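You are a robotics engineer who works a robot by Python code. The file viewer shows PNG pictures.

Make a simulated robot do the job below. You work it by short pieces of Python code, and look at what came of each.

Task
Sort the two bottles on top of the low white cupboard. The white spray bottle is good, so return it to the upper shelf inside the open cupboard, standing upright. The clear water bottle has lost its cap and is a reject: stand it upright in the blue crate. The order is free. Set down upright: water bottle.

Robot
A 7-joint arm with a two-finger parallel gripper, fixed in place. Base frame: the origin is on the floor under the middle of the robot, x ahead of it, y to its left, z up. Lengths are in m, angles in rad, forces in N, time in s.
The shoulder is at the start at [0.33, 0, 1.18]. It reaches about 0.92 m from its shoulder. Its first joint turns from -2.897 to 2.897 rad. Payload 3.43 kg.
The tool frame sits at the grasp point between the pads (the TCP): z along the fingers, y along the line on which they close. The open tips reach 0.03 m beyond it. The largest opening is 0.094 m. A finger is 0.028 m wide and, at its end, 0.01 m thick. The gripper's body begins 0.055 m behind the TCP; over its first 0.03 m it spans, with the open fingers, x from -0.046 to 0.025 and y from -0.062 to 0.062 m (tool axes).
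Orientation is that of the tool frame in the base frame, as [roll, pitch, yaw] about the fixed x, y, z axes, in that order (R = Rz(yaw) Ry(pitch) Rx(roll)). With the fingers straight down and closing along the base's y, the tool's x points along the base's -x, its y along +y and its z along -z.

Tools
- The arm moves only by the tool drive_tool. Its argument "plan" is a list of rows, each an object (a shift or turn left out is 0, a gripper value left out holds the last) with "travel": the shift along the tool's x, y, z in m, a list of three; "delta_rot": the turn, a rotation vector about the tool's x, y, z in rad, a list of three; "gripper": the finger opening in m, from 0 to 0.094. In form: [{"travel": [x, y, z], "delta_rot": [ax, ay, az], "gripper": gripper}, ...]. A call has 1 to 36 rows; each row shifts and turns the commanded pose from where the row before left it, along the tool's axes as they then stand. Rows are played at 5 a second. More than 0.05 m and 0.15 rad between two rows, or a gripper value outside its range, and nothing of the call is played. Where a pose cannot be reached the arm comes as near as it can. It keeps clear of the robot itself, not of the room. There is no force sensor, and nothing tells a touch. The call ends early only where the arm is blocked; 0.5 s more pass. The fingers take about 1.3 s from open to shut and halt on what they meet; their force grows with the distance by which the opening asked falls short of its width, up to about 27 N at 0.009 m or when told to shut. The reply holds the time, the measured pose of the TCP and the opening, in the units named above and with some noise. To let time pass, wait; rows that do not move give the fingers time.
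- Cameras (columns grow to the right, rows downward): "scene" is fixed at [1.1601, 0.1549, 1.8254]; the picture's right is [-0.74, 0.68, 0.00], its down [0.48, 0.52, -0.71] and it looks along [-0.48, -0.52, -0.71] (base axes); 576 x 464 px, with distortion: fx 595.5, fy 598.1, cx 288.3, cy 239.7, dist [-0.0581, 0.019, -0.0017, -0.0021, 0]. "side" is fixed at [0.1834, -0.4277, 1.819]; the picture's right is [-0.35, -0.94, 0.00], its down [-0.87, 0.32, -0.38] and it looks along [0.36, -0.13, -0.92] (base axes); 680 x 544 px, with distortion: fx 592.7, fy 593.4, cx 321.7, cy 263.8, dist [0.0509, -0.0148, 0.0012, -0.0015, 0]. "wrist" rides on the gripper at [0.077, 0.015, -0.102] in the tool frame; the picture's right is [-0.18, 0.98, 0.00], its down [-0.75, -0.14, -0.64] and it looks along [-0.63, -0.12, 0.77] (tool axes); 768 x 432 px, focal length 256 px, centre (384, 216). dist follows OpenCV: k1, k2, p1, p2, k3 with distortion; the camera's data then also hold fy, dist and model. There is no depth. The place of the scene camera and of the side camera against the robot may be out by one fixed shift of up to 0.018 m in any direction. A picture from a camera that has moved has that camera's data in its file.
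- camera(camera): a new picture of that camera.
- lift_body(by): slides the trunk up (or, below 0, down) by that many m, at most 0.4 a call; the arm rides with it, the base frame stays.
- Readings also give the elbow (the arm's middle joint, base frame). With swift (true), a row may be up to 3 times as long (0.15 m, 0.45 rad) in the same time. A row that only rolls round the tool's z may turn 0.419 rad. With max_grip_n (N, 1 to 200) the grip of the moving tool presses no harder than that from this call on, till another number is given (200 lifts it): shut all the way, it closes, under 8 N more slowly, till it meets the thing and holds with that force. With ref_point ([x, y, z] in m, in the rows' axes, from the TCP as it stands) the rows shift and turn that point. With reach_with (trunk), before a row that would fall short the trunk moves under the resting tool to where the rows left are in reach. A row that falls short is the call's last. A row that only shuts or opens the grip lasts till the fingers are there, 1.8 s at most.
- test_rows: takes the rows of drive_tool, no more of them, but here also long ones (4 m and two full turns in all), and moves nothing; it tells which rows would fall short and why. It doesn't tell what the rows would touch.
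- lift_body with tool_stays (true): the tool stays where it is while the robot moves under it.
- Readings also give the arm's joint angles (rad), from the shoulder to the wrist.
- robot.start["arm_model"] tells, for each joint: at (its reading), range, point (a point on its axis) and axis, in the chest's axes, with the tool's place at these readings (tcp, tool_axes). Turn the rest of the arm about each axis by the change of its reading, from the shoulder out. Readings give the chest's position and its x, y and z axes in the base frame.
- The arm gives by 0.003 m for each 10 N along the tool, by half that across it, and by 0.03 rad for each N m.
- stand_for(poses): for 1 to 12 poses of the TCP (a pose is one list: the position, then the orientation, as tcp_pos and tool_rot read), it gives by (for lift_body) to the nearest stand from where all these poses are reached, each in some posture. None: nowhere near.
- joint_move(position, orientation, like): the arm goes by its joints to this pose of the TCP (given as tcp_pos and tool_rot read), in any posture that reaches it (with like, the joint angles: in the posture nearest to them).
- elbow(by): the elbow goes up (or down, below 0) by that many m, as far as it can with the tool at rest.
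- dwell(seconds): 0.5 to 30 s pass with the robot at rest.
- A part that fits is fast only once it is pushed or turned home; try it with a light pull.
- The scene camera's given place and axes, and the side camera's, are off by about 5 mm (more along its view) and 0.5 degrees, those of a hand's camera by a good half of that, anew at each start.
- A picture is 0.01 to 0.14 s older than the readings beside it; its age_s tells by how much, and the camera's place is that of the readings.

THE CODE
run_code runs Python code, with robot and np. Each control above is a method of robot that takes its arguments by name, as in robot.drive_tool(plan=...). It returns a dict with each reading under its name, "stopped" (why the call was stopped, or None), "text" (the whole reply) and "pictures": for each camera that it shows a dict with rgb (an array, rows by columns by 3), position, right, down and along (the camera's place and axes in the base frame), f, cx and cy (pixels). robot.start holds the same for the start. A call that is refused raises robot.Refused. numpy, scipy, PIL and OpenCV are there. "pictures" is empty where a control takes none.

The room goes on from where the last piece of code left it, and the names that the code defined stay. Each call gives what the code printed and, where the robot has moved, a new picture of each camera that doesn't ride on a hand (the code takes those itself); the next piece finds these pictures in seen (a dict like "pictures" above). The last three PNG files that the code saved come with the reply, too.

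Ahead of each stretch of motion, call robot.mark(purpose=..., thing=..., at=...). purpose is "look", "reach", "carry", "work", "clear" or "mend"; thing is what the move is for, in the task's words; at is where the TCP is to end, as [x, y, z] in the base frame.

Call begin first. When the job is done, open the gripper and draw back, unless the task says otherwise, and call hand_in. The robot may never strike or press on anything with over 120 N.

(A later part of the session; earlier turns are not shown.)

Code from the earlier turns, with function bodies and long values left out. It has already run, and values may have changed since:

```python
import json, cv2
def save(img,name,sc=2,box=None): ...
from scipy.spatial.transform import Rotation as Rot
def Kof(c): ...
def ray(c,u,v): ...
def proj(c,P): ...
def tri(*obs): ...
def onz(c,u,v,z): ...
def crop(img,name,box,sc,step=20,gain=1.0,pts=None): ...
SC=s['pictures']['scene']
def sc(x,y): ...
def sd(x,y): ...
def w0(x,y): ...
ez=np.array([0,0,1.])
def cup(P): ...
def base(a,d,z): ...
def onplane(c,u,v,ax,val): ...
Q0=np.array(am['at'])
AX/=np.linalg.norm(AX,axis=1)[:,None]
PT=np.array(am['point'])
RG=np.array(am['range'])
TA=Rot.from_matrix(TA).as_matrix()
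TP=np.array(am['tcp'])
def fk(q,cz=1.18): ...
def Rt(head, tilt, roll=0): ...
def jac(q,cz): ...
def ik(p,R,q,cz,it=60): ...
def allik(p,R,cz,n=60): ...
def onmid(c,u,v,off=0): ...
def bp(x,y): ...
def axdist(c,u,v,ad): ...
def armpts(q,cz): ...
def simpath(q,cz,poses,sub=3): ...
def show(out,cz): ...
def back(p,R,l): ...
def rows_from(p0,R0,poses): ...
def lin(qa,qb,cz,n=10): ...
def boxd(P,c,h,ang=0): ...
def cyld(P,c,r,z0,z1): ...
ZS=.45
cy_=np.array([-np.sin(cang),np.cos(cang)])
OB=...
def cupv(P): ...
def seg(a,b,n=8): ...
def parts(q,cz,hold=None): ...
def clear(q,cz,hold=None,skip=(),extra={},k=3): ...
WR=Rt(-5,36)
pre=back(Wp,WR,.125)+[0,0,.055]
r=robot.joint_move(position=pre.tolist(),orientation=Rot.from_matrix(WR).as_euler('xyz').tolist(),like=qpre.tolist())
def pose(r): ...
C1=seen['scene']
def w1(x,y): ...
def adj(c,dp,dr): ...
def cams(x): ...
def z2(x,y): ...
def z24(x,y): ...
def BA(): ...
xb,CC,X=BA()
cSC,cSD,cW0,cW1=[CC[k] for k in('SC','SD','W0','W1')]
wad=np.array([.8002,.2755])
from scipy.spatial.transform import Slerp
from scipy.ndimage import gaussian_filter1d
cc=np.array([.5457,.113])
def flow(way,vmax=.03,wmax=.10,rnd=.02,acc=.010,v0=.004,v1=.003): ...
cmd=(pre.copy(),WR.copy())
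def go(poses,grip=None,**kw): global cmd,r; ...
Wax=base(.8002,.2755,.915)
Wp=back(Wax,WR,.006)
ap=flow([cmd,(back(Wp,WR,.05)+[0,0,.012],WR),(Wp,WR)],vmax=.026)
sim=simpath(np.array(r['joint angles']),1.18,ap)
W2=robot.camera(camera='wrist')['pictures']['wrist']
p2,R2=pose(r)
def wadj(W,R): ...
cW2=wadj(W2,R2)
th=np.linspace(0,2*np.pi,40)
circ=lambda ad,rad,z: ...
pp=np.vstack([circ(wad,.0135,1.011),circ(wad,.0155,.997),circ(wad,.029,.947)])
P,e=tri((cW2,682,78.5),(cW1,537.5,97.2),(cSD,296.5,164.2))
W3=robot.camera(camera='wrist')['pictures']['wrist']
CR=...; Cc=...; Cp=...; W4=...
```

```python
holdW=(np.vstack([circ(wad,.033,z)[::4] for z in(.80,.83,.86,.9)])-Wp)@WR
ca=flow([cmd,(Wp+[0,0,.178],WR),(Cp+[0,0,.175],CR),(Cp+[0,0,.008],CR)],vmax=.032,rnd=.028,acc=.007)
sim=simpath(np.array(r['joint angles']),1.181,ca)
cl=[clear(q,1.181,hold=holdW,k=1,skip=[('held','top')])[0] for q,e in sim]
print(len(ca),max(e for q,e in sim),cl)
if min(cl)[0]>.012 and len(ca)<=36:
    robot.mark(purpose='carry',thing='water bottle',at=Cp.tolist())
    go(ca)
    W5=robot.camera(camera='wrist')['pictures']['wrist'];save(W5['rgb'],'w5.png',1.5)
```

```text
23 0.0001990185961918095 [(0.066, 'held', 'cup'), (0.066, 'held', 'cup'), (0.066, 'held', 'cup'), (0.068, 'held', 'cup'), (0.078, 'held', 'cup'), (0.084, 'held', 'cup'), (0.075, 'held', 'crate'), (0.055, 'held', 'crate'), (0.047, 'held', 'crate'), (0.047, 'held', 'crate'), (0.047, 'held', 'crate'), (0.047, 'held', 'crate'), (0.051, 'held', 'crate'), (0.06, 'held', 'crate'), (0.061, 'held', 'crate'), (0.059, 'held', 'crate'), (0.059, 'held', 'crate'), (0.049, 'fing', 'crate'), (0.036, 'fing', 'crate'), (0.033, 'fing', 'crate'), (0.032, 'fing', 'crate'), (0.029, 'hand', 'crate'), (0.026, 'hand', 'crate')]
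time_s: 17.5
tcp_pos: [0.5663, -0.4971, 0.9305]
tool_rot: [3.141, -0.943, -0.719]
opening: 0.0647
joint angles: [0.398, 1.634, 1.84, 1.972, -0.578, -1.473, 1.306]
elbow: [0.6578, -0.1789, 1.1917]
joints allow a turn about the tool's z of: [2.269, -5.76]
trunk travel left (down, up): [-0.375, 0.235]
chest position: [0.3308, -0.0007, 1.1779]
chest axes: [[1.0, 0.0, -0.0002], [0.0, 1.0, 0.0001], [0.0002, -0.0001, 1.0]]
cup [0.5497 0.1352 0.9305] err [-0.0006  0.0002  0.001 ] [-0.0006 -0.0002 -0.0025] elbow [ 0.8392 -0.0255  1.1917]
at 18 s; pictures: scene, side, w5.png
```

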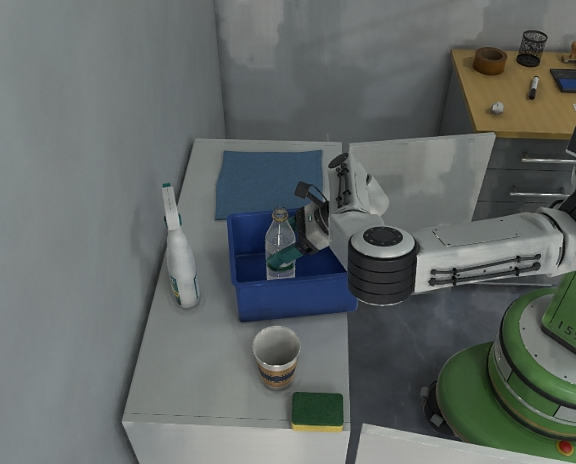

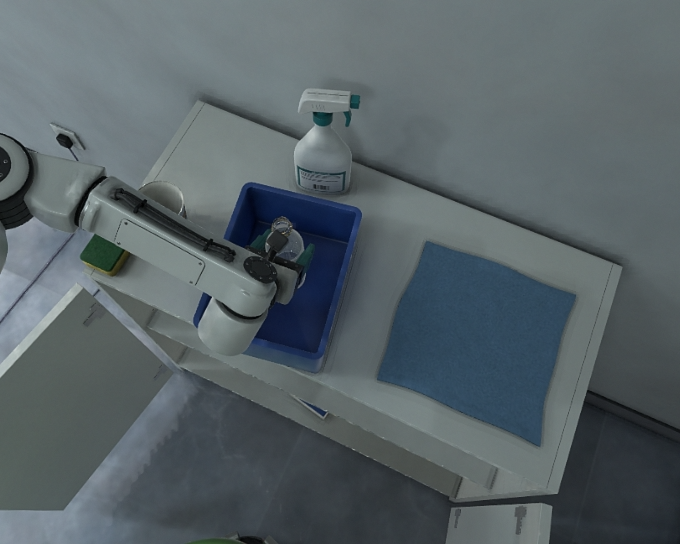

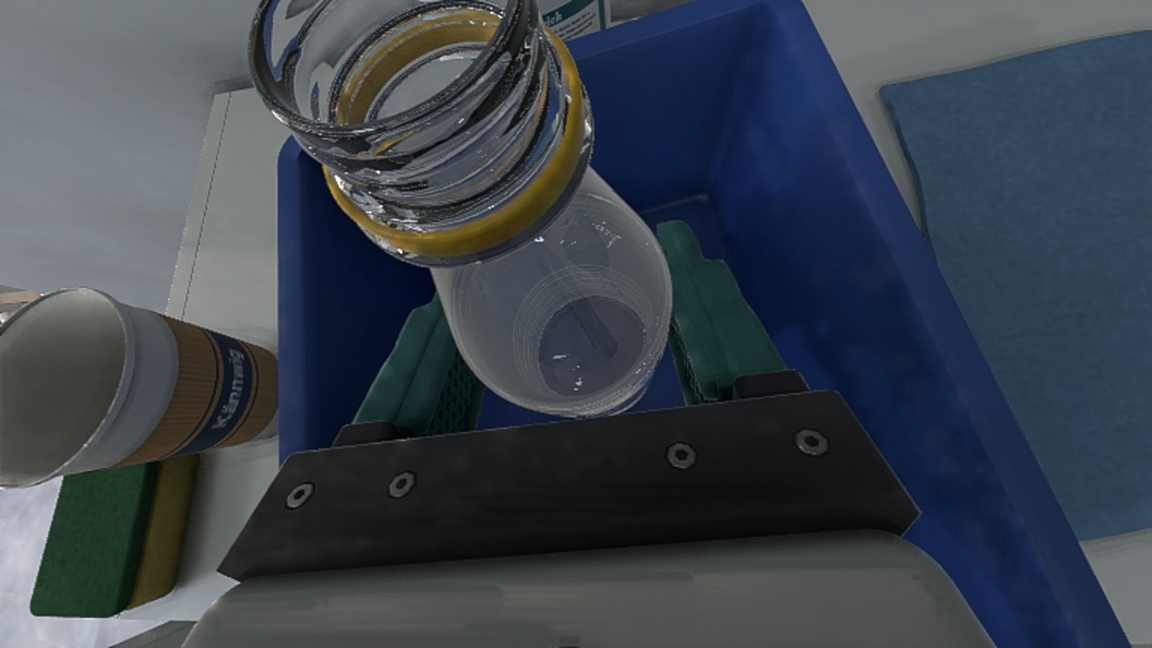

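```python
go([(Cp+[0,0,dz],CR) for dz in (.0045,.0015,-.0005,-.002)])
W6=robot.camera(camera='wrist')['pictures']['wrist']
def shift(A,B,box):
    a=cv2.cvtColor(A,cv2.COLOR_RGB2GRAY).astype(np.float32)[box[1]:box[3],box[0]:box[2]];b=cv2.cvtColor(B,cv2.COLOR_RGB2GRAY).astype(np.float32)[box[1]:box[3],box[0]:box[2]]
    return cv2.phaseCorrelate(a,b,cv2.createHanningWindow(a.shape[::-1],cv2.CV_32F))
print(shift(W4['rgb'],W5['rgb'],(200,40,400,190)),shift(W5['rgb'],W6['rgb'],(200,40,400,190)))
c=robot.camera(camera='scene')['pictures']['scene']
crop(c['rgb'],'a.png',(220,150,400,330),6,gain=1.5)
save(W6['rgb'],'w6.png',1.5)
```

```text
time_s: 18.7
tcp_pos: [0.5672, -0.4975, 0.9214]
tool_rot: [3.141, -0.943, -0.718]
opening: 0.0647
joint angles: [0.401, 1.616, 1.854, 1.963, -0.557, -1.471, 1.3]
elbow: [0.6587, -0.1772, 1.1855]
joints allow a turn about the tool's z of: [2.269, -5.76]
trunk travel left (down, up): [-0.375, 0.235]
chest position: [0.3307, -0.0007, 1.178]
chest axes: [[1.0, 0.0, -0.0002], [0.0, 1.0, 0.0001], [0.0002, -0.0001, 1.0]]
cup [0.55   0.1361 0.9214] err [ 0.0003 -0.0002  0.0019] [-0.0006 -0.0002 -0.0015] elbow [ 0.841  -0.0261  1.1855]
((0.14992683616232227, 0.039043756552757714), 0.5549800538380941) ((-0.2380653541401756, -0.4936109269044948), 0.843000467300415)
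at 19 s; pictures: scene, side, a.png, w6.png
```

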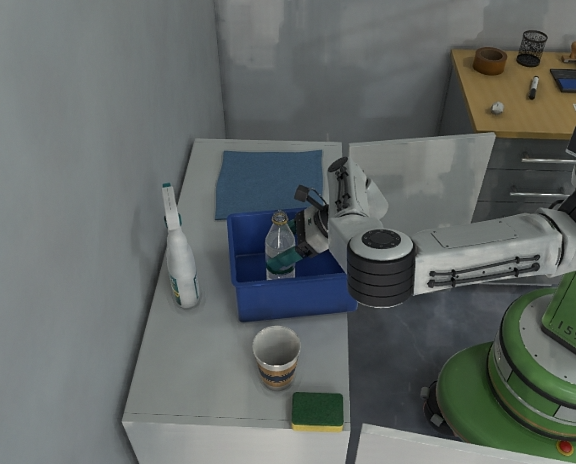

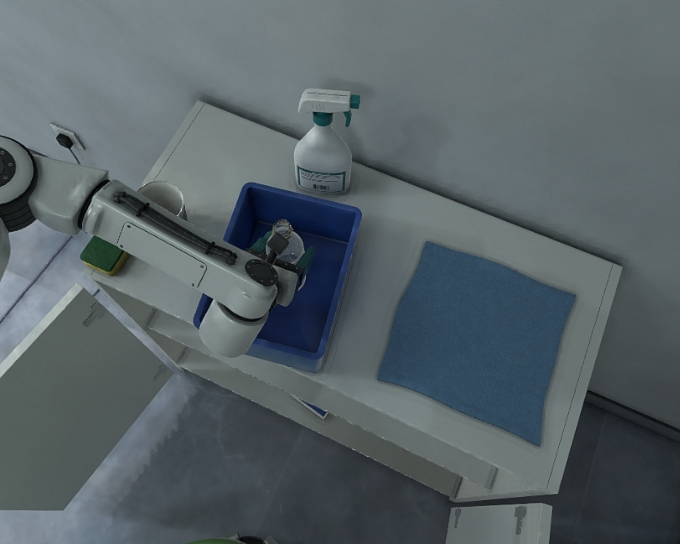

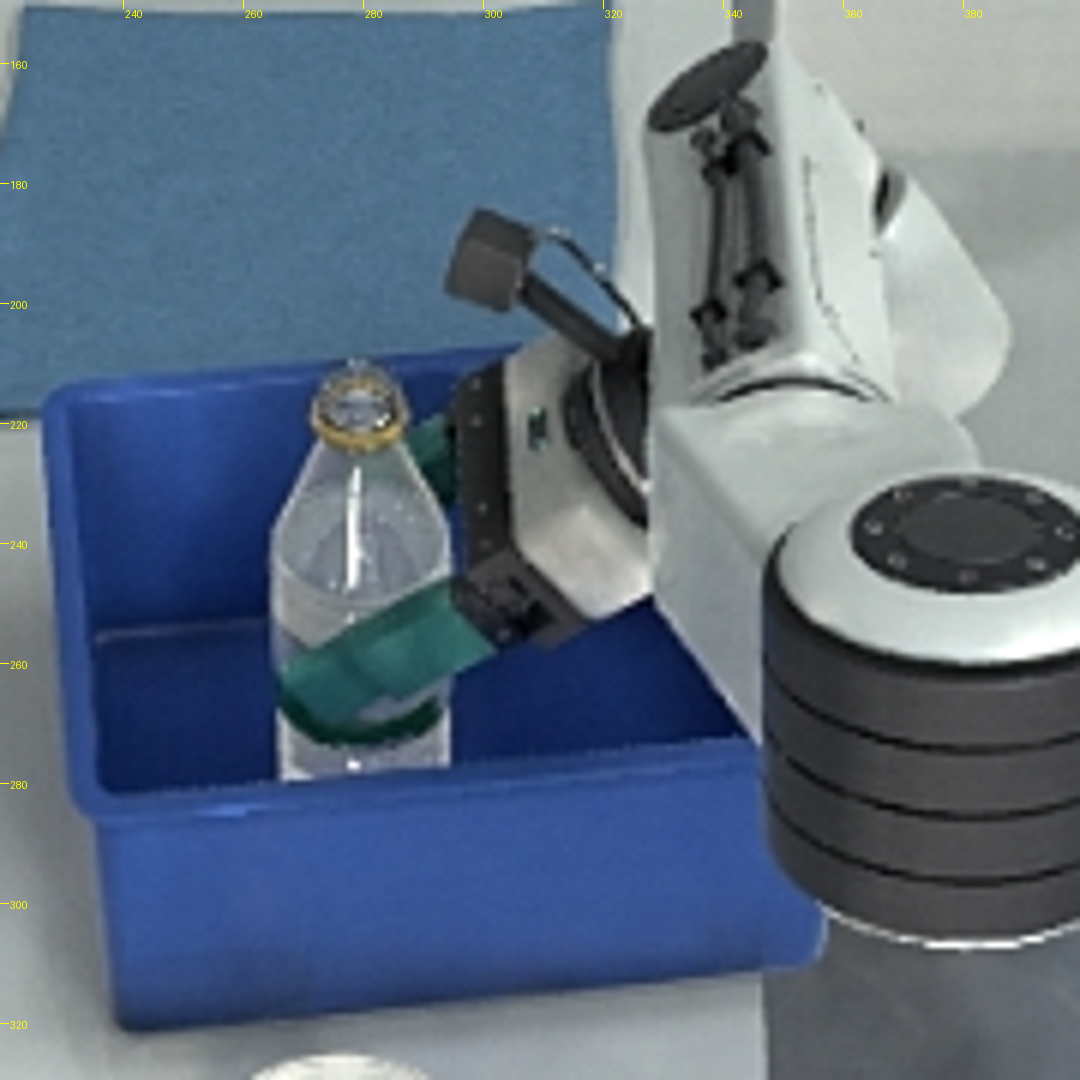

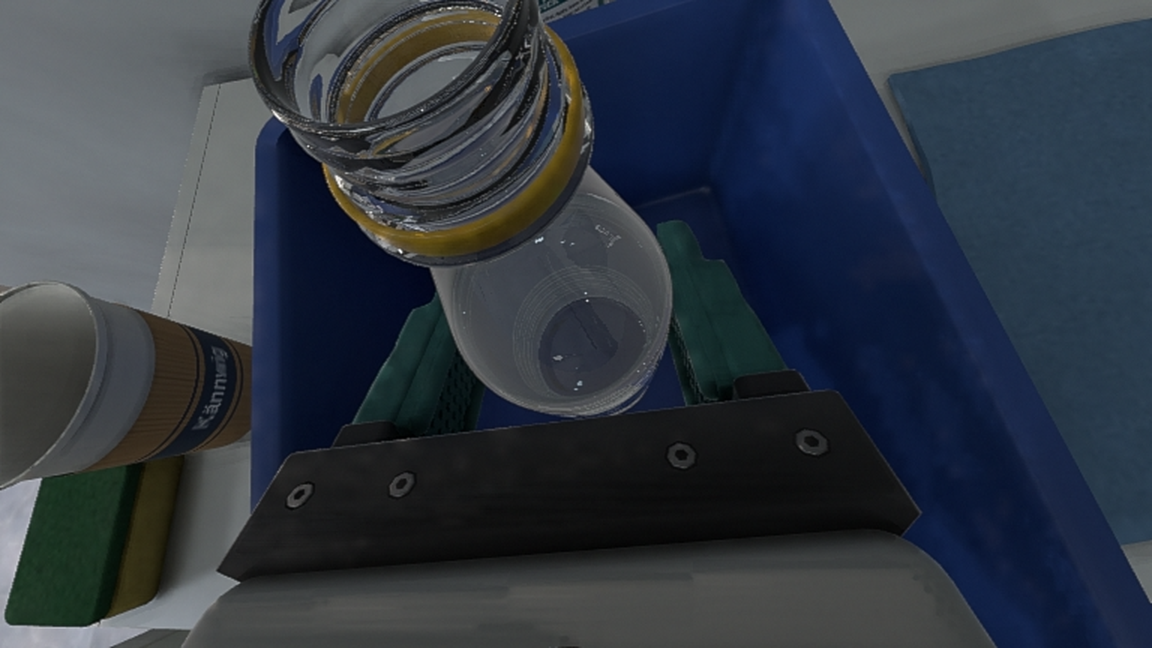

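```python
OB['water']=lambda P:np.minimum(cyld(P,Cc,.034,.8,.955),cyld(P,Cc,.02,.8,1.016))
OB['body']=lambda P:np.minimum(np.minimum(cyld(P,[.499,-.617],.33,0,.3),cyld(P,[.499,-.617],.22,0,.6)),cyld(P,[.499,-.617],.13,0,1.6))
sc0=np.array([.5813,.3511]);SH=-72.7;ST=22
SR=Rt(SH,ST);sdir=np.array([np.sin(np.radians(SH)),np.cos(np.radians(SH))]);slat=np.array([sdir[1],-sdir[0]])
Sp=base(*(sc0-.014*sdir),.885)
def sprayp():
    L=[]
    for z in(.80,.84,.89):
        L+=[base(*(sc0+.055*np.cos(t)*sdir+.03*np.sin(t)*slat),z) for t in np.linspace(0,2*np.pi,12,endpoint=False)]
    L+=[base(*(sc0+x*sdir),z) for x,z in[(.06,1.068),(.06,1.045),(.045,.985),(-.025,1.068),(-.042,1.02),(.045,.93),(-.045,.93)]]
    return np.array(L)
holdS=(sprayp()-Sp)@SR
qC=np.array(r['joint angles'])
ret=[(back(Cp,CR,.075)+[0,0,.015],CR),(back(Cp,CR,.085)+[0,0,.11],CR)]
qR=simpath(qC,1.18,ret)[-1][0];print('retreat',qR,cup(ret[-1][0]))
Spre=back(Sp,SR,.115)+[0,0,.02]
for dzT in(.10,.13,.16):
    hi=Spre+[0,0,dzT]
    print('hi',cup(hi))
    for way in ([ret[-1],(hi,SR)],):
        o=simpath(qR,1.18,flow(way));print(' rows',np.round(o[-1][0],2),max(e for q,e in o),min(clear(q,1.18,k=1) for q,e in o))
    q,e=ik(hi,SR,[.1,1.55,1.6,1.2,.5,1.0,1.3],1.18,100);print(' jm',np.round(q,2),e,min(clear(qR+(q-qR)*t,1.18,k=1) for t in np.linspace(0,1,21)))
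    cz=1.18-dzT
    o=simpath(q,cz,flow([(Spre,SR),(Sp,SR)]));qS=o[-1][0];print(' S',np.round(qS,2),o[-1][1],clear(qS,cz,skip=['spray'],k=4))
    for aP,hP in[(.3,-15),(.3,-40),(.42,-15),(.42,-40),(.3,-60)]:
        PR=Rt(hP,ST);Pp=base(aP,.115,ZS+.085)
        way=[(Sp,SR),(Sp+[0,0,.25],SR),(base(aP,.05,1.135),Rt((SH+hP)/2,ST)),(base(aP,-.13,1.06),PR),(base(aP,-.13,ZS+.11),PR),(Pp+[0,0,.025],PR),(Pp,PR)]
        f=flow(way,vmax=.045,rnd=.03);o=simpath(qS,cz,f)
        cl=[clear(q,cz,hold=holdS,k=1,skip=['spray',('held','shelf')])[0]+(i,) for i,(q,e) in enumerate(o)][4:]
        print('  P',aP,hP,len(f),np.round(o[-1][0],2),round(max(e for q,e in o),4),min(cl),np.round(armpts(o[-1][0],cz)['elbow'],2))
```

```text
retreat [ 0.3486  1.8512  1.5298  2.1749 -0.9102 -1.6771  1.3359] [0.5452 0.0672 1.0815]
hi [0.6965 0.3152 1.0481]
 rows [ 0.37  1.88  2.47  0.81 -0.62  1.11  1.77] 0.0001612587633871905 [(0.027, 'fing', 'water')]
 jm [0.1  1.57 1.56 1.07 0.5  0.95 1.26] 7.788300234220968e-05 [(0.033, 'fing', 'wall')]
 S [0.36 1.46 1.55 0.86 0.55 0.88 1.31] 2.475029864678444e-05 [(0.018, 'fing', 'wall'), (0.028, 'hand', 'crate'), (0.036, 'hand', 'wall'), (0.041, 'fing', 'crate')]
  P 0.3 -15 43 [ 1.42  1.1   2.32  0.68 -0.22 -0.99  0.82] 0.3852 (-0.0, 'hand', 'water', 12) [ 0.52 -0.14  0.89]
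  P 0.3 -40 42 [ 1.21  1.17  2.43  0.98  0.26 -0.84  0.66] 0.3782 (-0.026, 'elbow', 'crate', 36) [ 0.57 -0.09  0.91]
  P 0.42 -15 41 [ 1.17  1.23  2.56  1.17 -0.13 -1.2   0.58] 0.3705 (-0.037, 'elbow', 'crate', 36) [ 0.59 -0.08  0.93]
  P 0.42 -40 40 [ 0.93  1.24  2.56  1.34  0.43 -1.    0.6 ] 0.3451 (-0.056, 'fore', 'crate', 35) [ 0.66 -0.05  0.93]
  P 0.3 -60 42 [ 0.93  1.05  2.17  1.04  0.93 -0.49  0.67] 0.3644 (-0.056, 'fore', 'crate', 38) [ 0.66 -0.08  0.88]
hi [0.6965 0.3152 1.0781]
 rows [ 0.32  1.91  2.36  0.84 -0.51  1.09  1.69] 0.047659944943567775 [(0.039, 'fing', 'water')]
 jm [0.1  1.61 1.55 1.08 0.48 0.96 1.23] 0.00014429450644265338 [(0.036, 'fing', 'wall')]
 S [0.34 1.51 1.56 0.9  0.54 0.87 1.26] 1.9200795843727165e-05 [(0.018, 'fing', 'wall'), (0.028, 'hand', 'crate'), (0.036, 'hand', 'wall'), (0.041, 'fing', 'crate')]
  P 0.3 -15 43 [ 1.35  1.19  2.33  0.87 -0.24 -1.07  0.83] 0.5598 (-0.017, 'hand', 'water', 12) [ 0.53 -0.11  0.89]
  P 0.3 -40 42 [ 1.17  1.25  2.42  1.13  0.22 -0.88  0.71] 0.5216 (-0.041, 'elbow', 'crate', 37) [ 0.58 -0.07  0.91]
  P 0.42 -15 41 [ 1.15  1.31  2.57  1.29 -0.16 -1.24  0.59] 0.4842 (-0.049, 'elbow', 'crate', 36) [ 0.59 -0.06  0.93]
  P 0.42 -40 40 [ 0.92  1.32  2.57  1.45  0.39 -1.03  0.63] 0.4408 (-0.058, 'fore', 'crate', 36) [ 0.67 -0.04  0.93]
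  P 0.3 -60 42 [ 0.9   1.14  2.2   1.18  0.79 -0.52  0.77] 0.4766 (-0.058, 'fore', 'crate', 36) [ 0.67 -0.06  0.88]
hi [0.6965 0.3152 1.1081]
 rows [ 0.38  1.18  0.46  0.74 -1.59 -1.49  3.  ] 1.3699576760237178 [(0.046, 'cam', 'wall')]
 jm [0.1  1.66 1.53 1.08 0.47 0.97 1.19] 6.697756668003612e-06 [(0.038, 'fing', 'wall')]
 S [0.33 1.56 1.56 0.93 0.53 0.87 1.22] 1.5492171610536992e-05 [(0.018, 'fing', 'wall'), (0.028, 'hand', 'crate'), (0.036, 'hand', 'wall'), (0.041, 'fing', 'crate')]
  P 0.3 -15 43 [ 1.29  1.27  2.32  1.02 -0.25 -1.14  0.86] 0.7847 (-0.03, 'wrist', 'water', 12) [ 0.54 -0.09  0.89]
  P 0.3 -40 42 [ 1.12  1.32  2.4   1.25  0.18 -0.91  0.77] 0.7314 (-0.055, 'elbow', 'crate', 37) [ 0.59 -0.06  0.9 ]
  P 0.42 -15 41 [ 1.13  1.39  2.57  1.4  -0.19 -1.27  0.6 ] 0.6338 (-0.059, 'elbow', 'crate', 37) [ 0.59 -0.05  0.92]
  P 0.42 -40 40 [ 0.91  1.4   2.57  1.55  0.35 -1.06  0.64] 0.5642 (-0.064, 'elbow', 'crate', 28) [ 0.67 -0.03  0.93]
  P 0.3 -60 42 [ 0.87  1.22  2.21  1.29  0.68 -0.53  0.85] 0.6309 (-0.056, 'fore', 'crate', 36) [ 0.68 -0.05  0.87]
at 19 s; pictures: none, as the robot has not moved
```

```python
print('pred',sim[-1][0])
def rod(a,t):
    K=np.array([[0,-a[2],a[1]],[a[2],0,-a[0]],[-a[1],a[0],0]]);return np.eye(3)+np.sin(t)*K+(1-np.cos(t))*K@K
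KS=[np.array([[0,-a[2],a[1]],[a[2],0,-a[0]],[-a[1],a[0],0]]) for a in AX];KK=[K@K for K in KS];I3=np.eye(3)
def fk(q,cz=1.18):
    R=I3;t=np.array([.3301,.0,cz]);pts=np.empty((7,3));axs=np.empty((7,3));dq=np.asarray(q)-Q0;sn_=np.sin(dq);cs=1-np.cos(dq)
    for i in range(7):
        pts[i]=R@PT[i]+t;axs[i]=R@AX[i]
        R=R@(I3+sn_[i]*KS[i]+cs[i]*KK[i]);t=pts[i]-R@PT[i]
    return R@TP+t,R@TA,pts,axs
def swivel(q,cz):
    p,R,pts,axs=fk(q,cz);u=pts[5]-pts[1];u/=np.linalg.norm(u);l=np.cross(ez,u);l/=np.linalg.norm(l);up=np.cross(u,l);e=pts[3]-pts[1]
    return np.degrees(np.arctan2(e@up,e@l))  # 0 left, -90 down, 90 up
def family(q,cz,sg,n=40,h=.05):
    p,R=fk(q,cz)[:2];out=[q];nprev=None
    for i in range(n):
        J=jac(q,cz)[2];nv=np.linalg.svd(J)[2][-1]
        if nprev is None: nv*=sg*np.sign(swivel(q+1e-3*nv,cz)-swivel(q,cz))
        elif nv@nprev<0: nv=-nv
        nprev=nv;q,e=ik(p,R,q+h*nv,cz)
        if e>1e-3 or np.any(q<=RG[:,0]+1e-6) or np.any(q>=RG[:,1]-1e-6):break
        out.append(q)
    return out
for cz in(1.08,1.02):
    q,e=ik(Sp,SR,[.36,1.46,1.55,.86,.55,.88,1.31],cz)
    for q in family(q,cz,-1,60)[::8]: print(cz,round(swivel(q,cz)),np.round(q,2),clear(q,cz,skip=['spray',('fing','wall'),('hand','crate'),('hand','wall'),('fing','crate')],k=2))
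for cz in(1.02,.92):
  for aP,hP in[(.35,-73),(.35,-45),(.35,-15)]:
    PR=Rt(hP,ST);Pp=base(aP,.11,ZS+.085);print('P',cz,aP,hP)
    so=[q for q in allik(Pp,PR,cz,50) if q[1]>-.1 and q[6]>0 and -150<swivel(q,cz)<20]
    for q in sorted(so,key=lambda q:(q[5]>0,swivel(q,cz)))[::2]: print('  ',round(swivel(q,cz)),np.round(q,2),clear(q,cz,k=2))
```

```text
pred [ 0.4607  1.7415  1.9528  1.9557 -0.6352 -1.3996  1.1794]
1.08 14 [0.36 1.46 1.55 0.86 0.55 0.88 1.31] [(0.043, 'wrist', 'crate'), (0.06, 'fing', 'top')]
1.08 -4 [0.34 1.36 1.34 0.92 0.84 0.91 1.18] [(0.043, 'wrist', 'crate'), (0.044, 'fore', 'cup')]
1.08 -23 [0.36 1.25 1.12 0.97 1.12 1.   1.08] [(0.02, 'fore', 'cup'), (0.043, 'wrist', 'crate')]
1.08 -42 [0.42 1.15 0.87 0.99 1.37 1.11 1.02] [(-0.002, 'fore', 'cup'), (0.043, 'wrist', 'crate')]
1.08 -61 [0.51 1.07 0.59 1.   1.6  1.24 1.01] [(-0.018, 'fore', 'cup'), (0.043, 'wrist', 'crate')]
1.08 -79 [0.63 1.02 0.31 0.99 1.82 1.37 1.03] [(-0.024, 'fore', 'cup'), (0.043, 'wrist', 'crate')]
1.08 -97 [0.76 1.02 0.02 0.97 2.02 1.48 1.08] [(-0.018, 'fore', 'cup'), (0.022, 'elbow', 'crate')]
1.08 -115 [ 0.88  1.05 -0.27  0.93  2.24  1.57  1.16] [(-0.008, 'elbow', 'crate'), (-0.001, 'fore', 'cup')]
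1.02 15 [0.33 1.56 1.56 0.93 0.53 0.87 1.22] [(0.043, 'wrist', 'crate'), (0.053, 'fore', 'cup')]
1.02 -2 [0.31 1.46 1.36 0.99 0.82 0.91 1.08] [(0.03, 'fore', 'cup'), (0.043, 'wrist', 'crate')]
1.02 -20 [0.33 1.34 1.14 1.04 1.09 0.99 0.97] [(0.004, 'fore', 'cup'), (0.039, 'elbow', 'sponge')]
1.02 -39 [0.39 1.23 0.9  1.06 1.35 1.12 0.91] [(-0.021, 'fore', 'cup'), (0.017, 'elbow', 'sponge')]
1.02 -58 [0.48 1.14 0.63 1.07 1.58 1.25 0.89] [(-0.04, 'fore', 'cup'), (0.013, 'elbow', 'sponge')]
1.02 -76 [0.6  1.08 0.35 1.06 1.79 1.39 0.91] [(-0.048, 'fore', 'cup'), (0.01, 'elbow', 'top')]
1.02 -93 [0.74 1.07 0.07 1.04 1.99 1.51 0.96] [(-0.035, 'fore', 'cup'), (0.014, 'elbow', 'top')]
1.02 -111 [ 0.86  1.09 -0.22  1.01  2.21  1.62  1.03] [(-0.02, 'fore', 'cup'), (-0.007, 'elbow', 'crate')]
P 1.02 0.35 -73
   2 [ 0.53  1.01  1.93  1.36  1.11 -0.05  0.97] [(-0.019, 'fore', 'top'), (-0.002, 'elbow', 'top')]
   6 [0.56 1.02 1.84 1.2  0.22 0.12 1.86] [(-0.033, 'fore', 'top'), (-0.002, 'elbow', 'top')]
   11 [ 0.58  1.05  1.88  1.13 -0.1   0.18  2.13] [(-0.038, 'fore', 'top'), (-0.001, 'elbow', 'top')]
P 1.02 0.35 -45
   -52 [ 0.47  0.45  1.22  1.28 -0.3  -0.27  3.  ] [(0.061, 'fing', 'shelf'), (0.063, 'hand', 'shelf')]
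   -51 [ 0.47  0.46  1.24  1.28 -0.28 -0.27  2.97] [(0.061, 'fing', 'shelf'), (0.063, 'hand', 'shelf')]
   -34 [ 0.45  0.64  1.5   1.37  0.1  -0.37  2.34] [(0.046, 'elbow', 'doorL'), (0.061, 'fing', 'shelf')]
   -114 [ 2.23  0.31 -0.96  1.42  2.82  0.5   0.63] [(0.035, 'elbow', 'body'), (0.049, 'upper', 'body')]
P 1.02 0.35 -15
   -77 [ 1.16  0.26  0.46  1.42  0.73 -0.73  2.2 ] [(0.061, 'fing', 'shelf'), (0.063, 'hand', 'shelf')]
   1 [ 0.85  0.99  1.86  1.33  0.25 -1.22  1.3 ] [(-0.015, 'fore', 'crate'), (-0.014, 'elbow', 'crate')]
P 0.92 0.35 -73
   -69 [0.55 0.41 1.03 1.65 2.22 0.78 0.59] [(0.061, 'fing', 'shelf'), (0.063, 'hand', 'shelf')]
P 0.92 0.35 -45
   -56 [ 0.41  0.47  1.2   1.58 -0.31 -0.57  3.  ] [(0.05, 'elbow', 'doorL'), (0.061, 'fing', 'shelf')]
   -56 [ 0.41  0.47  1.2   1.58 -0.31 -0.57  3.  ] [(0.05, 'elbow', 'doorL'), (0.061, 'fing', 'shelf')]
   2 [ 0.52  1.15  1.86  1.68  0.12 -0.72  1.68] [(-0.034, 'elbow', 'top'), (-0.011, 'upper', 'top')]
P 0.92 0.35 -15
   -112 [ 2.42  0.38 -1.23  1.68  0.5  -0.62  3.  ] [(-0.031, 'elbow', 'body'), (-0.008, 'upper', 'body')]
   -99 [ 2.1   0.26 -0.75  1.69  0.54 -0.74  2.77] [(0.005, 'elbow', 'body'), (0.034, 'upper', 'body')]
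at 19 s; pictures: none, as the robot has not moved
```

```python
def setsw(q,cz,target):
    f=family(q,cz,np.sign(target-swivel(q,cz)),80,.03);return min(f,key=lambda x:abs(swivel(x,cz)-target))
def linclear(qa,qb,cz,hold=None,skip=(),n=25):
    out=[];tl=0;pa=fk(qa,cz)[0];pb=fk(qb,cz)[0];u=(pb-pa)/np.linalg.norm(pb-pa);dv=0;zmin=9
    for t in np.linspace(0,1,n):
        q=qa+(qb-qa)*t;out.append(clear(q,cz,hold=hold,skip=skip,k=1)[0]+(round(t,2),));p,R=fk(q,cz)[:2]
        tl=max(tl,np.degrees(np.arccos(np.clip((R@SR.T@ez)[2],-1,1))));dv=max(dv,np.linalg.norm((p-pa)-((p-pa)@u)*u));zmin=min(zmin,p[2])
    return min(out),'tilt',round(tl),'dev',round(dv,3),'zmin',round(zmin,3)
for bk,up in[(.11,.05),(.10,.08),(.085,.11)]:
  Rp=back(Cp,CR,bk)+[0,0,up];qR=simpath(qC,1.178,[(back(Cp,CR,.06)+[0,0,.01],CR),(Rp,CR)])[-1][0]
  for hic,hh in[((.715,.29,1.06),-66),((.72,.295,1.07),-70),((.73,.27,1.07),-60)]:
    q,e=ik(base(*hic),Rt(hh,ST+2),[.1,1.55,1.6,1.2,.5,1.0,1.3],1.178,100);q=setsw(q,1.178,15)
    print(bk,up,hic,np.round(q,2),linclear(qR,q,1.178),clear(q,1.078,k=2))
cz=1.078;qS,e=ik(Sp,SR,[.36,1.46,1.55,.86,.55,.88,1.31],cz)
for aP,hP,sw in[(.35,-10,-50),(.45,-5,-50),(.40,0,-60),(.30,-10,-50),(.45,0,-70)]:
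    PR=Rt(hP,ST);Pp=base(aP,.115,ZS+.085);Bp=back(Pp,Rt(hP,0),.23)+[0,0,.05]
    qP,e=ik(Pp,PR,[.5,.4,1.3,1.3,.6,-.85,2.0],cz,100);qP=setsw(qP,cz,sw)
    o=simpath(qP,cz,[(Pp+[0,0,.025],PR),(Bp,PR)]);qB=o[-1][0]
    print('P',aP,hP,np.round(qP,2),e,clear(qP,cz,skip=['shelf'],hold=holdS,k=2),'\n  B',round(swivel(qB,cz)),np.round(qB,2),clear(qB,cz,hold=holdS,k=2))
    o=simpath(qB,cz,flow([(Bp,PR),(Bp+[0,0,.5],PR)]));print('  up rows',np.round(o[-1][0],2),round(swivel(o[-1][0],cz)),min(clear(q,cz,hold=holdS,k=1) for q,e in o))
```

```text
0.11 0.05 (0.715, 0.29, 1.06) [-0.05  1.65  1.62  1.35  0.53  0.73  1.11] ((-0.006, 'fing', 'water', np.float64(0.12)), 'tilt', 27, 'dev', np.float64(0.174), 'zmin', np.float64(1.036)) [(0.016, 'fing', 'crate'), (0.065, 'hand', 'cup')]
0.11 0.05 (0.72, 0.295, 1.07) [-0.01  1.65  1.6   1.23  0.48  0.87  1.19] ((-0.005, 'fing', 'water', np.float64(0.12)), 'tilt', 27, 'dev', np.float64(0.187), 'zmin', np.float64(1.036)) [(0.025, 'fing', 'crate'), (0.069, 'fing', 'wall')]
0.11 0.05 (0.73, 0.27, 1.07) [-0.16  1.69  1.64  1.55  0.61  0.56  0.95] ((-0.0, 'fing', 'water', np.float64(0.12)), 'tilt', 28, 'dev', np.float64(0.16), 'zmin', np.float64(1.036)) [(0.018, 'fing', 'crate'), (0.057, 'hand', 'cup')]
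0.1 0.08 (0.715, 0.29, 1.06) [-0.05  1.65  1.62  1.35  0.53  0.73  1.11] ((0.019, 'fing', 'water', np.float64(0.12)), 'tilt', 27, 'dev', np.float64(0.174), 'zmin', np.float64(1.06)) [(0.016, 'fing', 'crate'), (0.065, 'hand', 'cup')]
0.1 0.08 (0.72, 0.295, 1.07) [-0.01  1.65  1.6   1.23  0.48  0.87  1.19] ((0.018, 'fing', 'water', np.float64(0.08)), 'tilt', 28, 'dev', np.float64(0.187), 'zmin', np.float64(1.06)) [(0.025, 'fing', 'crate'), (0.069, 'fing', 'wall')]
0.1 0.08 (0.73, 0.27, 1.07) [-0.16  1.69  1.64  1.55  0.61  0.56  0.95] ((0.02, 'fing', 'water', np.float64(0.12)), 'tilt', 28, 'dev', np.float64(0.16), 'zmin', np.float64(1.06)) [(0.018, 'fing', 'crate'), (0.057, 'hand', 'cup')]
0.085 0.11 (0.715, 0.29, 1.06) [-0.05  1.65  1.62  1.35  0.53  0.73  1.11] ((0.029, 'fing', 'spray', np.float64(0.88)), 'tilt', 27, 'dev', np.float64(0.173), 'zmin', np.float64(1.06)) [(0.016, 'fing', 'crate'), (0.065, 'hand', 'cup')]
0.085 0.11 (0.72, 0.295, 1.07) [-0.01  1.65  1.6   1.23  0.48  0.87  1.19] ((0.038, 'fing', 'spray', np.float64(0.88)), 'tilt', 28, 'dev', np.float64(0.186), 'zmin', np.float64(1.07)) [(0.025, 'fing', 'crate'), (0.069, 'fing', 'wall')]
0.085 0.11 (0.73, 0.27, 1.07) [-0.16  1.69  1.64  1.55  0.61  0.56  0.95] ((0.041, 'fing', 'water', np.float64(0.08)), 'tilt', 28, 'dev', np.float64(0.158), 'zmin', np.float64(1.07)) [(0.018, 'fing', 'crate'), (0.057, 'hand', 'cup')]
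P 0.35 -10 [ 0.99  0.49  1.03  1.12  0.79 -0.92  1.66] 8.028612956124382e-05 [(0.059, 'wrist', 'top'), (0.061, 'held', 'top')] 
  B -122 [ 0.68 -0.4   0.92  1.88  1.2  -0.72  2.16] [(-0.0, 'elbow', 'body'), (0.029, 'fore', 'body')]
  up rows [-0.67 -0.75  2.57  2.57  1.19 -1.69  3.  ] -109 [(-0.059, 'elbow', 'body')]
P 0.45 -5 [ 0.48  0.42  1.43  1.38  0.76 -0.97  1.7 ] 1.8576447536727136e-06 [(0.06, 'wrist', 'top'), (0.061, 'held', 'top')] 
  B -60 [-0.09  0.45  2.41  1.99  0.89 -1.55  1.66] [(0.027, 'elbow', 'doorL'), (0.034, 'held', 'top')]
  up rows [-0.7  -0.7   2.57  2.57  1.27 -1.73  3.  ] -108 [(0.013, 'elbow', 'body')]
P 0.4 0 [ 0.96  0.39  0.92  1.21  0.88 -1.02  1.68] 3.918279418224456e-05 [(0.06, 'wrist', 'top'), (0.061, 'held', 'top')] 
  B -108 [ 0.85 -0.24  0.98  1.83  1.26 -1.11  1.93] [(0.035, 'held', 'top'), (0.041, 'fore', 'body')]
  up rows [ 1.96  0.73  0.13  2.52  1.3  -2.01  3.  ] -82 [(0.033, 'held', 'top')]
P 0.3 -10 [ 1.3   0.57  0.78  0.89  0.86 -0.89  1.58] 0.00014111768895315552 [(0.059, 'wrist', 'top'), (0.061, 'held', 'top')] 
  B -92 [ 1.09 -0.04  0.92  1.74  1.1  -1.15  1.93] [(0.033, 'held', 'top'), (0.056, 'fore', 'body')]
  up rows [ 1.89  0.77  0.16  2.41  1.03 -2.01  3.  ] -79 [(0.031, 'held', 'top')]
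P 0.45 0 [ 0.73  0.25  0.94  1.37  0.92 -0.9   1.82] 2.382957709323224e-06 [(0.061, 'held', 'top'), (0.062, 'wrist', 'top')] 
  B -128 [ 0.72 -0.49  0.82  1.96  1.32 -0.78  2.05] [(-0.008, 'elbow', 'body'), (0.018, 'fore', 'body')]
  up rows [-0.59 -0.76  2.57  2.57  1.4  -1.64  3.  ] -111 [(-0.071, 'elbow', 'body')]
at 19 s; pictures: none, as the robot has not moved
```

```python
for nm,uv in dict(skirt_l=(436,392),skirt_top=(470,347),turret_l=(488,362),tur_top=(500,330),tur_top2=(535,291),grey=(520,325),col=(542,322),col2=(570,262)).items():
    print(nm,[(z,round(float(np.linalg.norm(onz(cSC,*uv,z)[:2])),3)) for z in(.1,.2,.3,.4,.5,.6,.7,.8)])
print('side', [(z,np.round(onz(cSD,215,538,z),2).tolist()) for z in(.1,.2,.3,.4,.5,.6)])
c0=lambda R_,z,x0=0:np.array([[x0+R_*np.cos(t),R_*np.sin(t),z] for t in np.linspace(0,2*np.pi,90)])
crop(C1['rgb'],'a.png',(400,180,576,464),4,gain=1.4)
crop(SC['rgb'],'b.png',(400,180,576,464),4,gain=1.4,pts=proj(cSC,np.vstack([c0(.3,.2),c0(.22,.45)])))
```

```text
skirt_l [(0.1, 0.281), (0.2, 0.29), (0.3, 0.312), (0.4, 0.345), (0.5, 0.386), (0.6, 0.434), (0.7, 0.485), (0.8, 0.54)]
skirt_top [(0.1, 0.313), (0.2, 0.266), (0.3, 0.237), (0.4, 0.233), (0.5, 0.254), (0.6, 0.294), (0.7, 0.348), (0.8, 0.41)]
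turret_l [(0.1, 0.239), (0.2, 0.192), (0.3, 0.169), (0.4, 0.179), (0.5, 0.217), (0.6, 0.272), (0.7, 0.336), (0.8, 0.404)]
tur_top [(0.1, 0.366), (0.2, 0.294), (0.3, 0.23), (0.4, 0.185), (0.5, 0.173), (0.6, 0.202), (0.7, 0.257), (0.8, 0.325)]
tur_top2 [(0.1, 0.581), (0.2, 0.484), (0.3, 0.389), (0.4, 0.297), (0.5, 0.212), (0.6, 0.147), (0.7, 0.135), (0.8, 0.187)]
grey [(0.1, 0.399), (0.2, 0.316), (0.3, 0.238), (0.4, 0.171), (0.5, 0.132), (0.6, 0.146), (0.7, 0.203), (0.8, 0.278)]
col [(0.1, 0.44), (0.2, 0.349), (0.3, 0.26), (0.4, 0.175), (0.5, 0.104), (0.6, 0.088), (0.7, 0.148), (0.8, 0.231)]
col2 [(0.1, 0.795), (0.2, 0.683), (0.3, 0.571), (0.4, 0.459), (0.5, 0.348), (0.6, 0.24), (0.7, 0.141), (0.8, 0.086)]
side [(0.1, [0.22, -0.14, 0.1]), (0.2, [0.22, -0.16, 0.2]), (0.3, [0.22, -0.17, 0.3]), (0.4, [0.21, -0.19, 0.4]), (0.5, [0.21, -0.21, 0.5]), (0.6, [0.21, -0.22, 0.6])]
at 19 s; pictures: a.png, b.png
```

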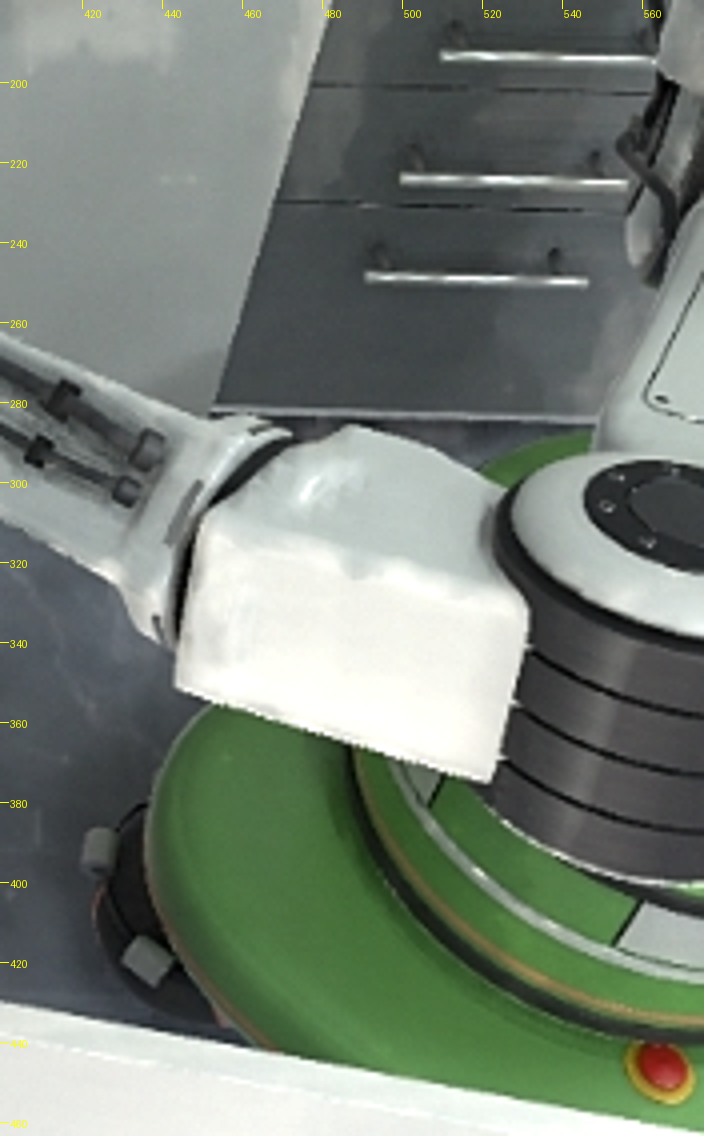

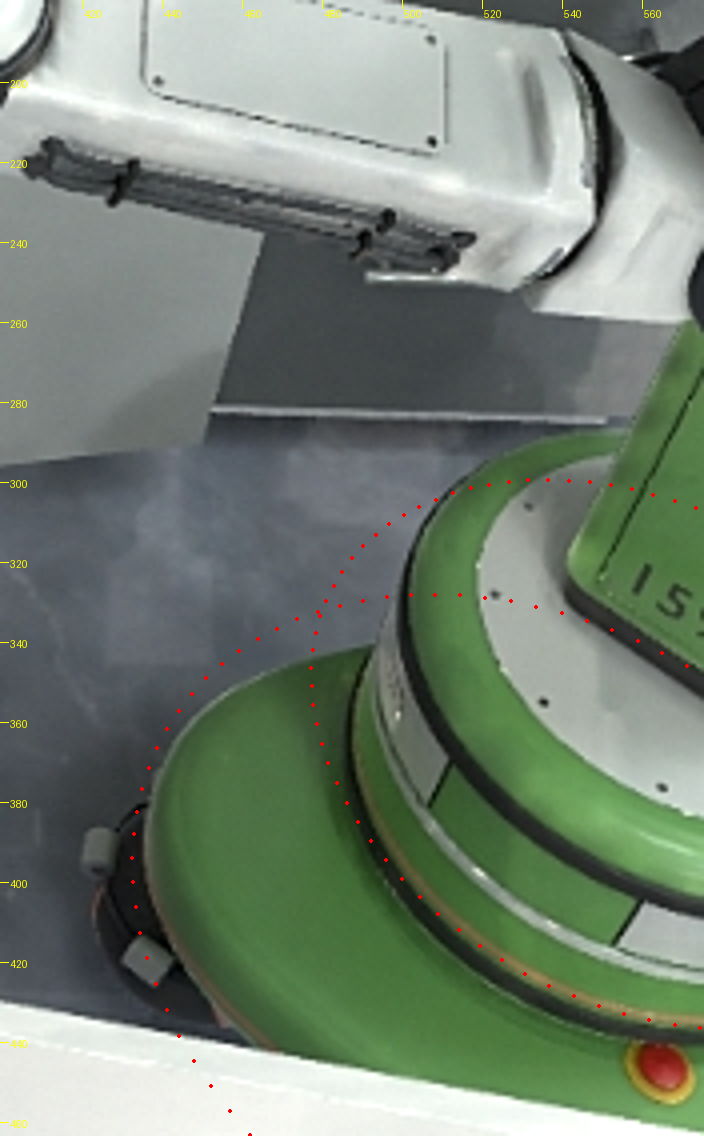

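```python
OB['body']=lambda P:np.minimum(np.minimum(cyld(P,[.499,-.617],.33,0,.25),cyld(P,[.499,-.617],.185,0,.59)),cyld(P,[.499,-.617],.115,0,1.6))
Rp=back(Cp,CR,.09)+[0,0,.12]
rt=flow([cmd,(back(cmd[0],CR,.055)+[0,0,.022],CR),(Rp,CR)],vmax=.035,rnd=.015,acc=.009,v1=.006)
o=simpath(qC,1.178,rt);print(len(rt),o[-1],min(clear(q,1.178,skip=['water'],k=1) for q,e in o))
robot.mark(purpose='clear',thing='water bottle',at=Rp.tolist())
go([cmd],grip=.094)
W7=robot.camera(camera='wrist')['pictures']['wrist'];sh=shift(W6['rgb'],W7['rgb'],(200,40,400,190));print(sh)
if r['opening']>.09 and np.hypot(*sh[0])<25:
    go(rt)
W8=robot.camera(camera='wrist')['pictures']['wrist']
save(np.vstack([W7['rgb'],W8['rgb']]),'w8.png',1.5)
```

```text
10 (array([ 0.343 ,  1.8778,  1.4986,  2.176 , -0.9482, -1.6827,  1.3437]), np.float64(2.224546136692927e-05)) [(0.024, 'hand', 'crate')]
time_s: 19.7
tcp_pos: [0.5672, -0.4975, 0.921]
tool_rot: [-3.14, -0.944, -0.72]
opening: 0.0936
joint angles: [0.401, 1.616, 1.855, 1.963, -0.555, -1.471, 1.299]
elbow: [0.6566, -0.1792, 1.1862]
joints allow a turn about the tool's z of: [2.269, -5.76]
trunk travel left (down, up): [-0.375, 0.235]
chest position: [0.3307, -0.0007, 1.178]
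chest axes: [[1.0, 0.0, -0.0002], [0.0, 1.0, 0.0001], [0.0002, -0.0001, 1.0]]
cup [0.55   0.1361 0.921 ] err [ 0.0003 -0.0002  0.0015] [-0.0003 -0.0018 -0.0017] elbow [ 0.8381 -0.0261  1.1862]
((-0.173082264503563, -2.9228207295168573), 0.645030064646403)
time_s: 22.2
tcp_pos: [0.511, -0.4495, 1.0955]
tool_rot: [-3.14, -0.944, -0.72]
opening: 0.0936
joint angles: [0.347, 1.862, 1.501, 2.182, -0.932, -1.695, 1.344]
elbow: [0.6512, -0.1573, 1.2907]
joints allow a turn about the tool's z of: [0.873, -4.712]
trunk travel left (down, up): [-0.375, 0.235]
chest position: [0.33, 0.0002, 1.1833]
chest axes: [[1.0, 0.0, -0.0002], [0.0, 1.0, 0.0001], [0.0002, -0.0001, 1.0]]
cup [0.5441 0.0624 1.0955] err [-0.0011 -0.0001  0.0011] [-0.0003 -0.0018 -0.0017] elbow [ 0.8497 -0.0455  1.2907]
at 22 s; pictures: scene, side, w8.png
```

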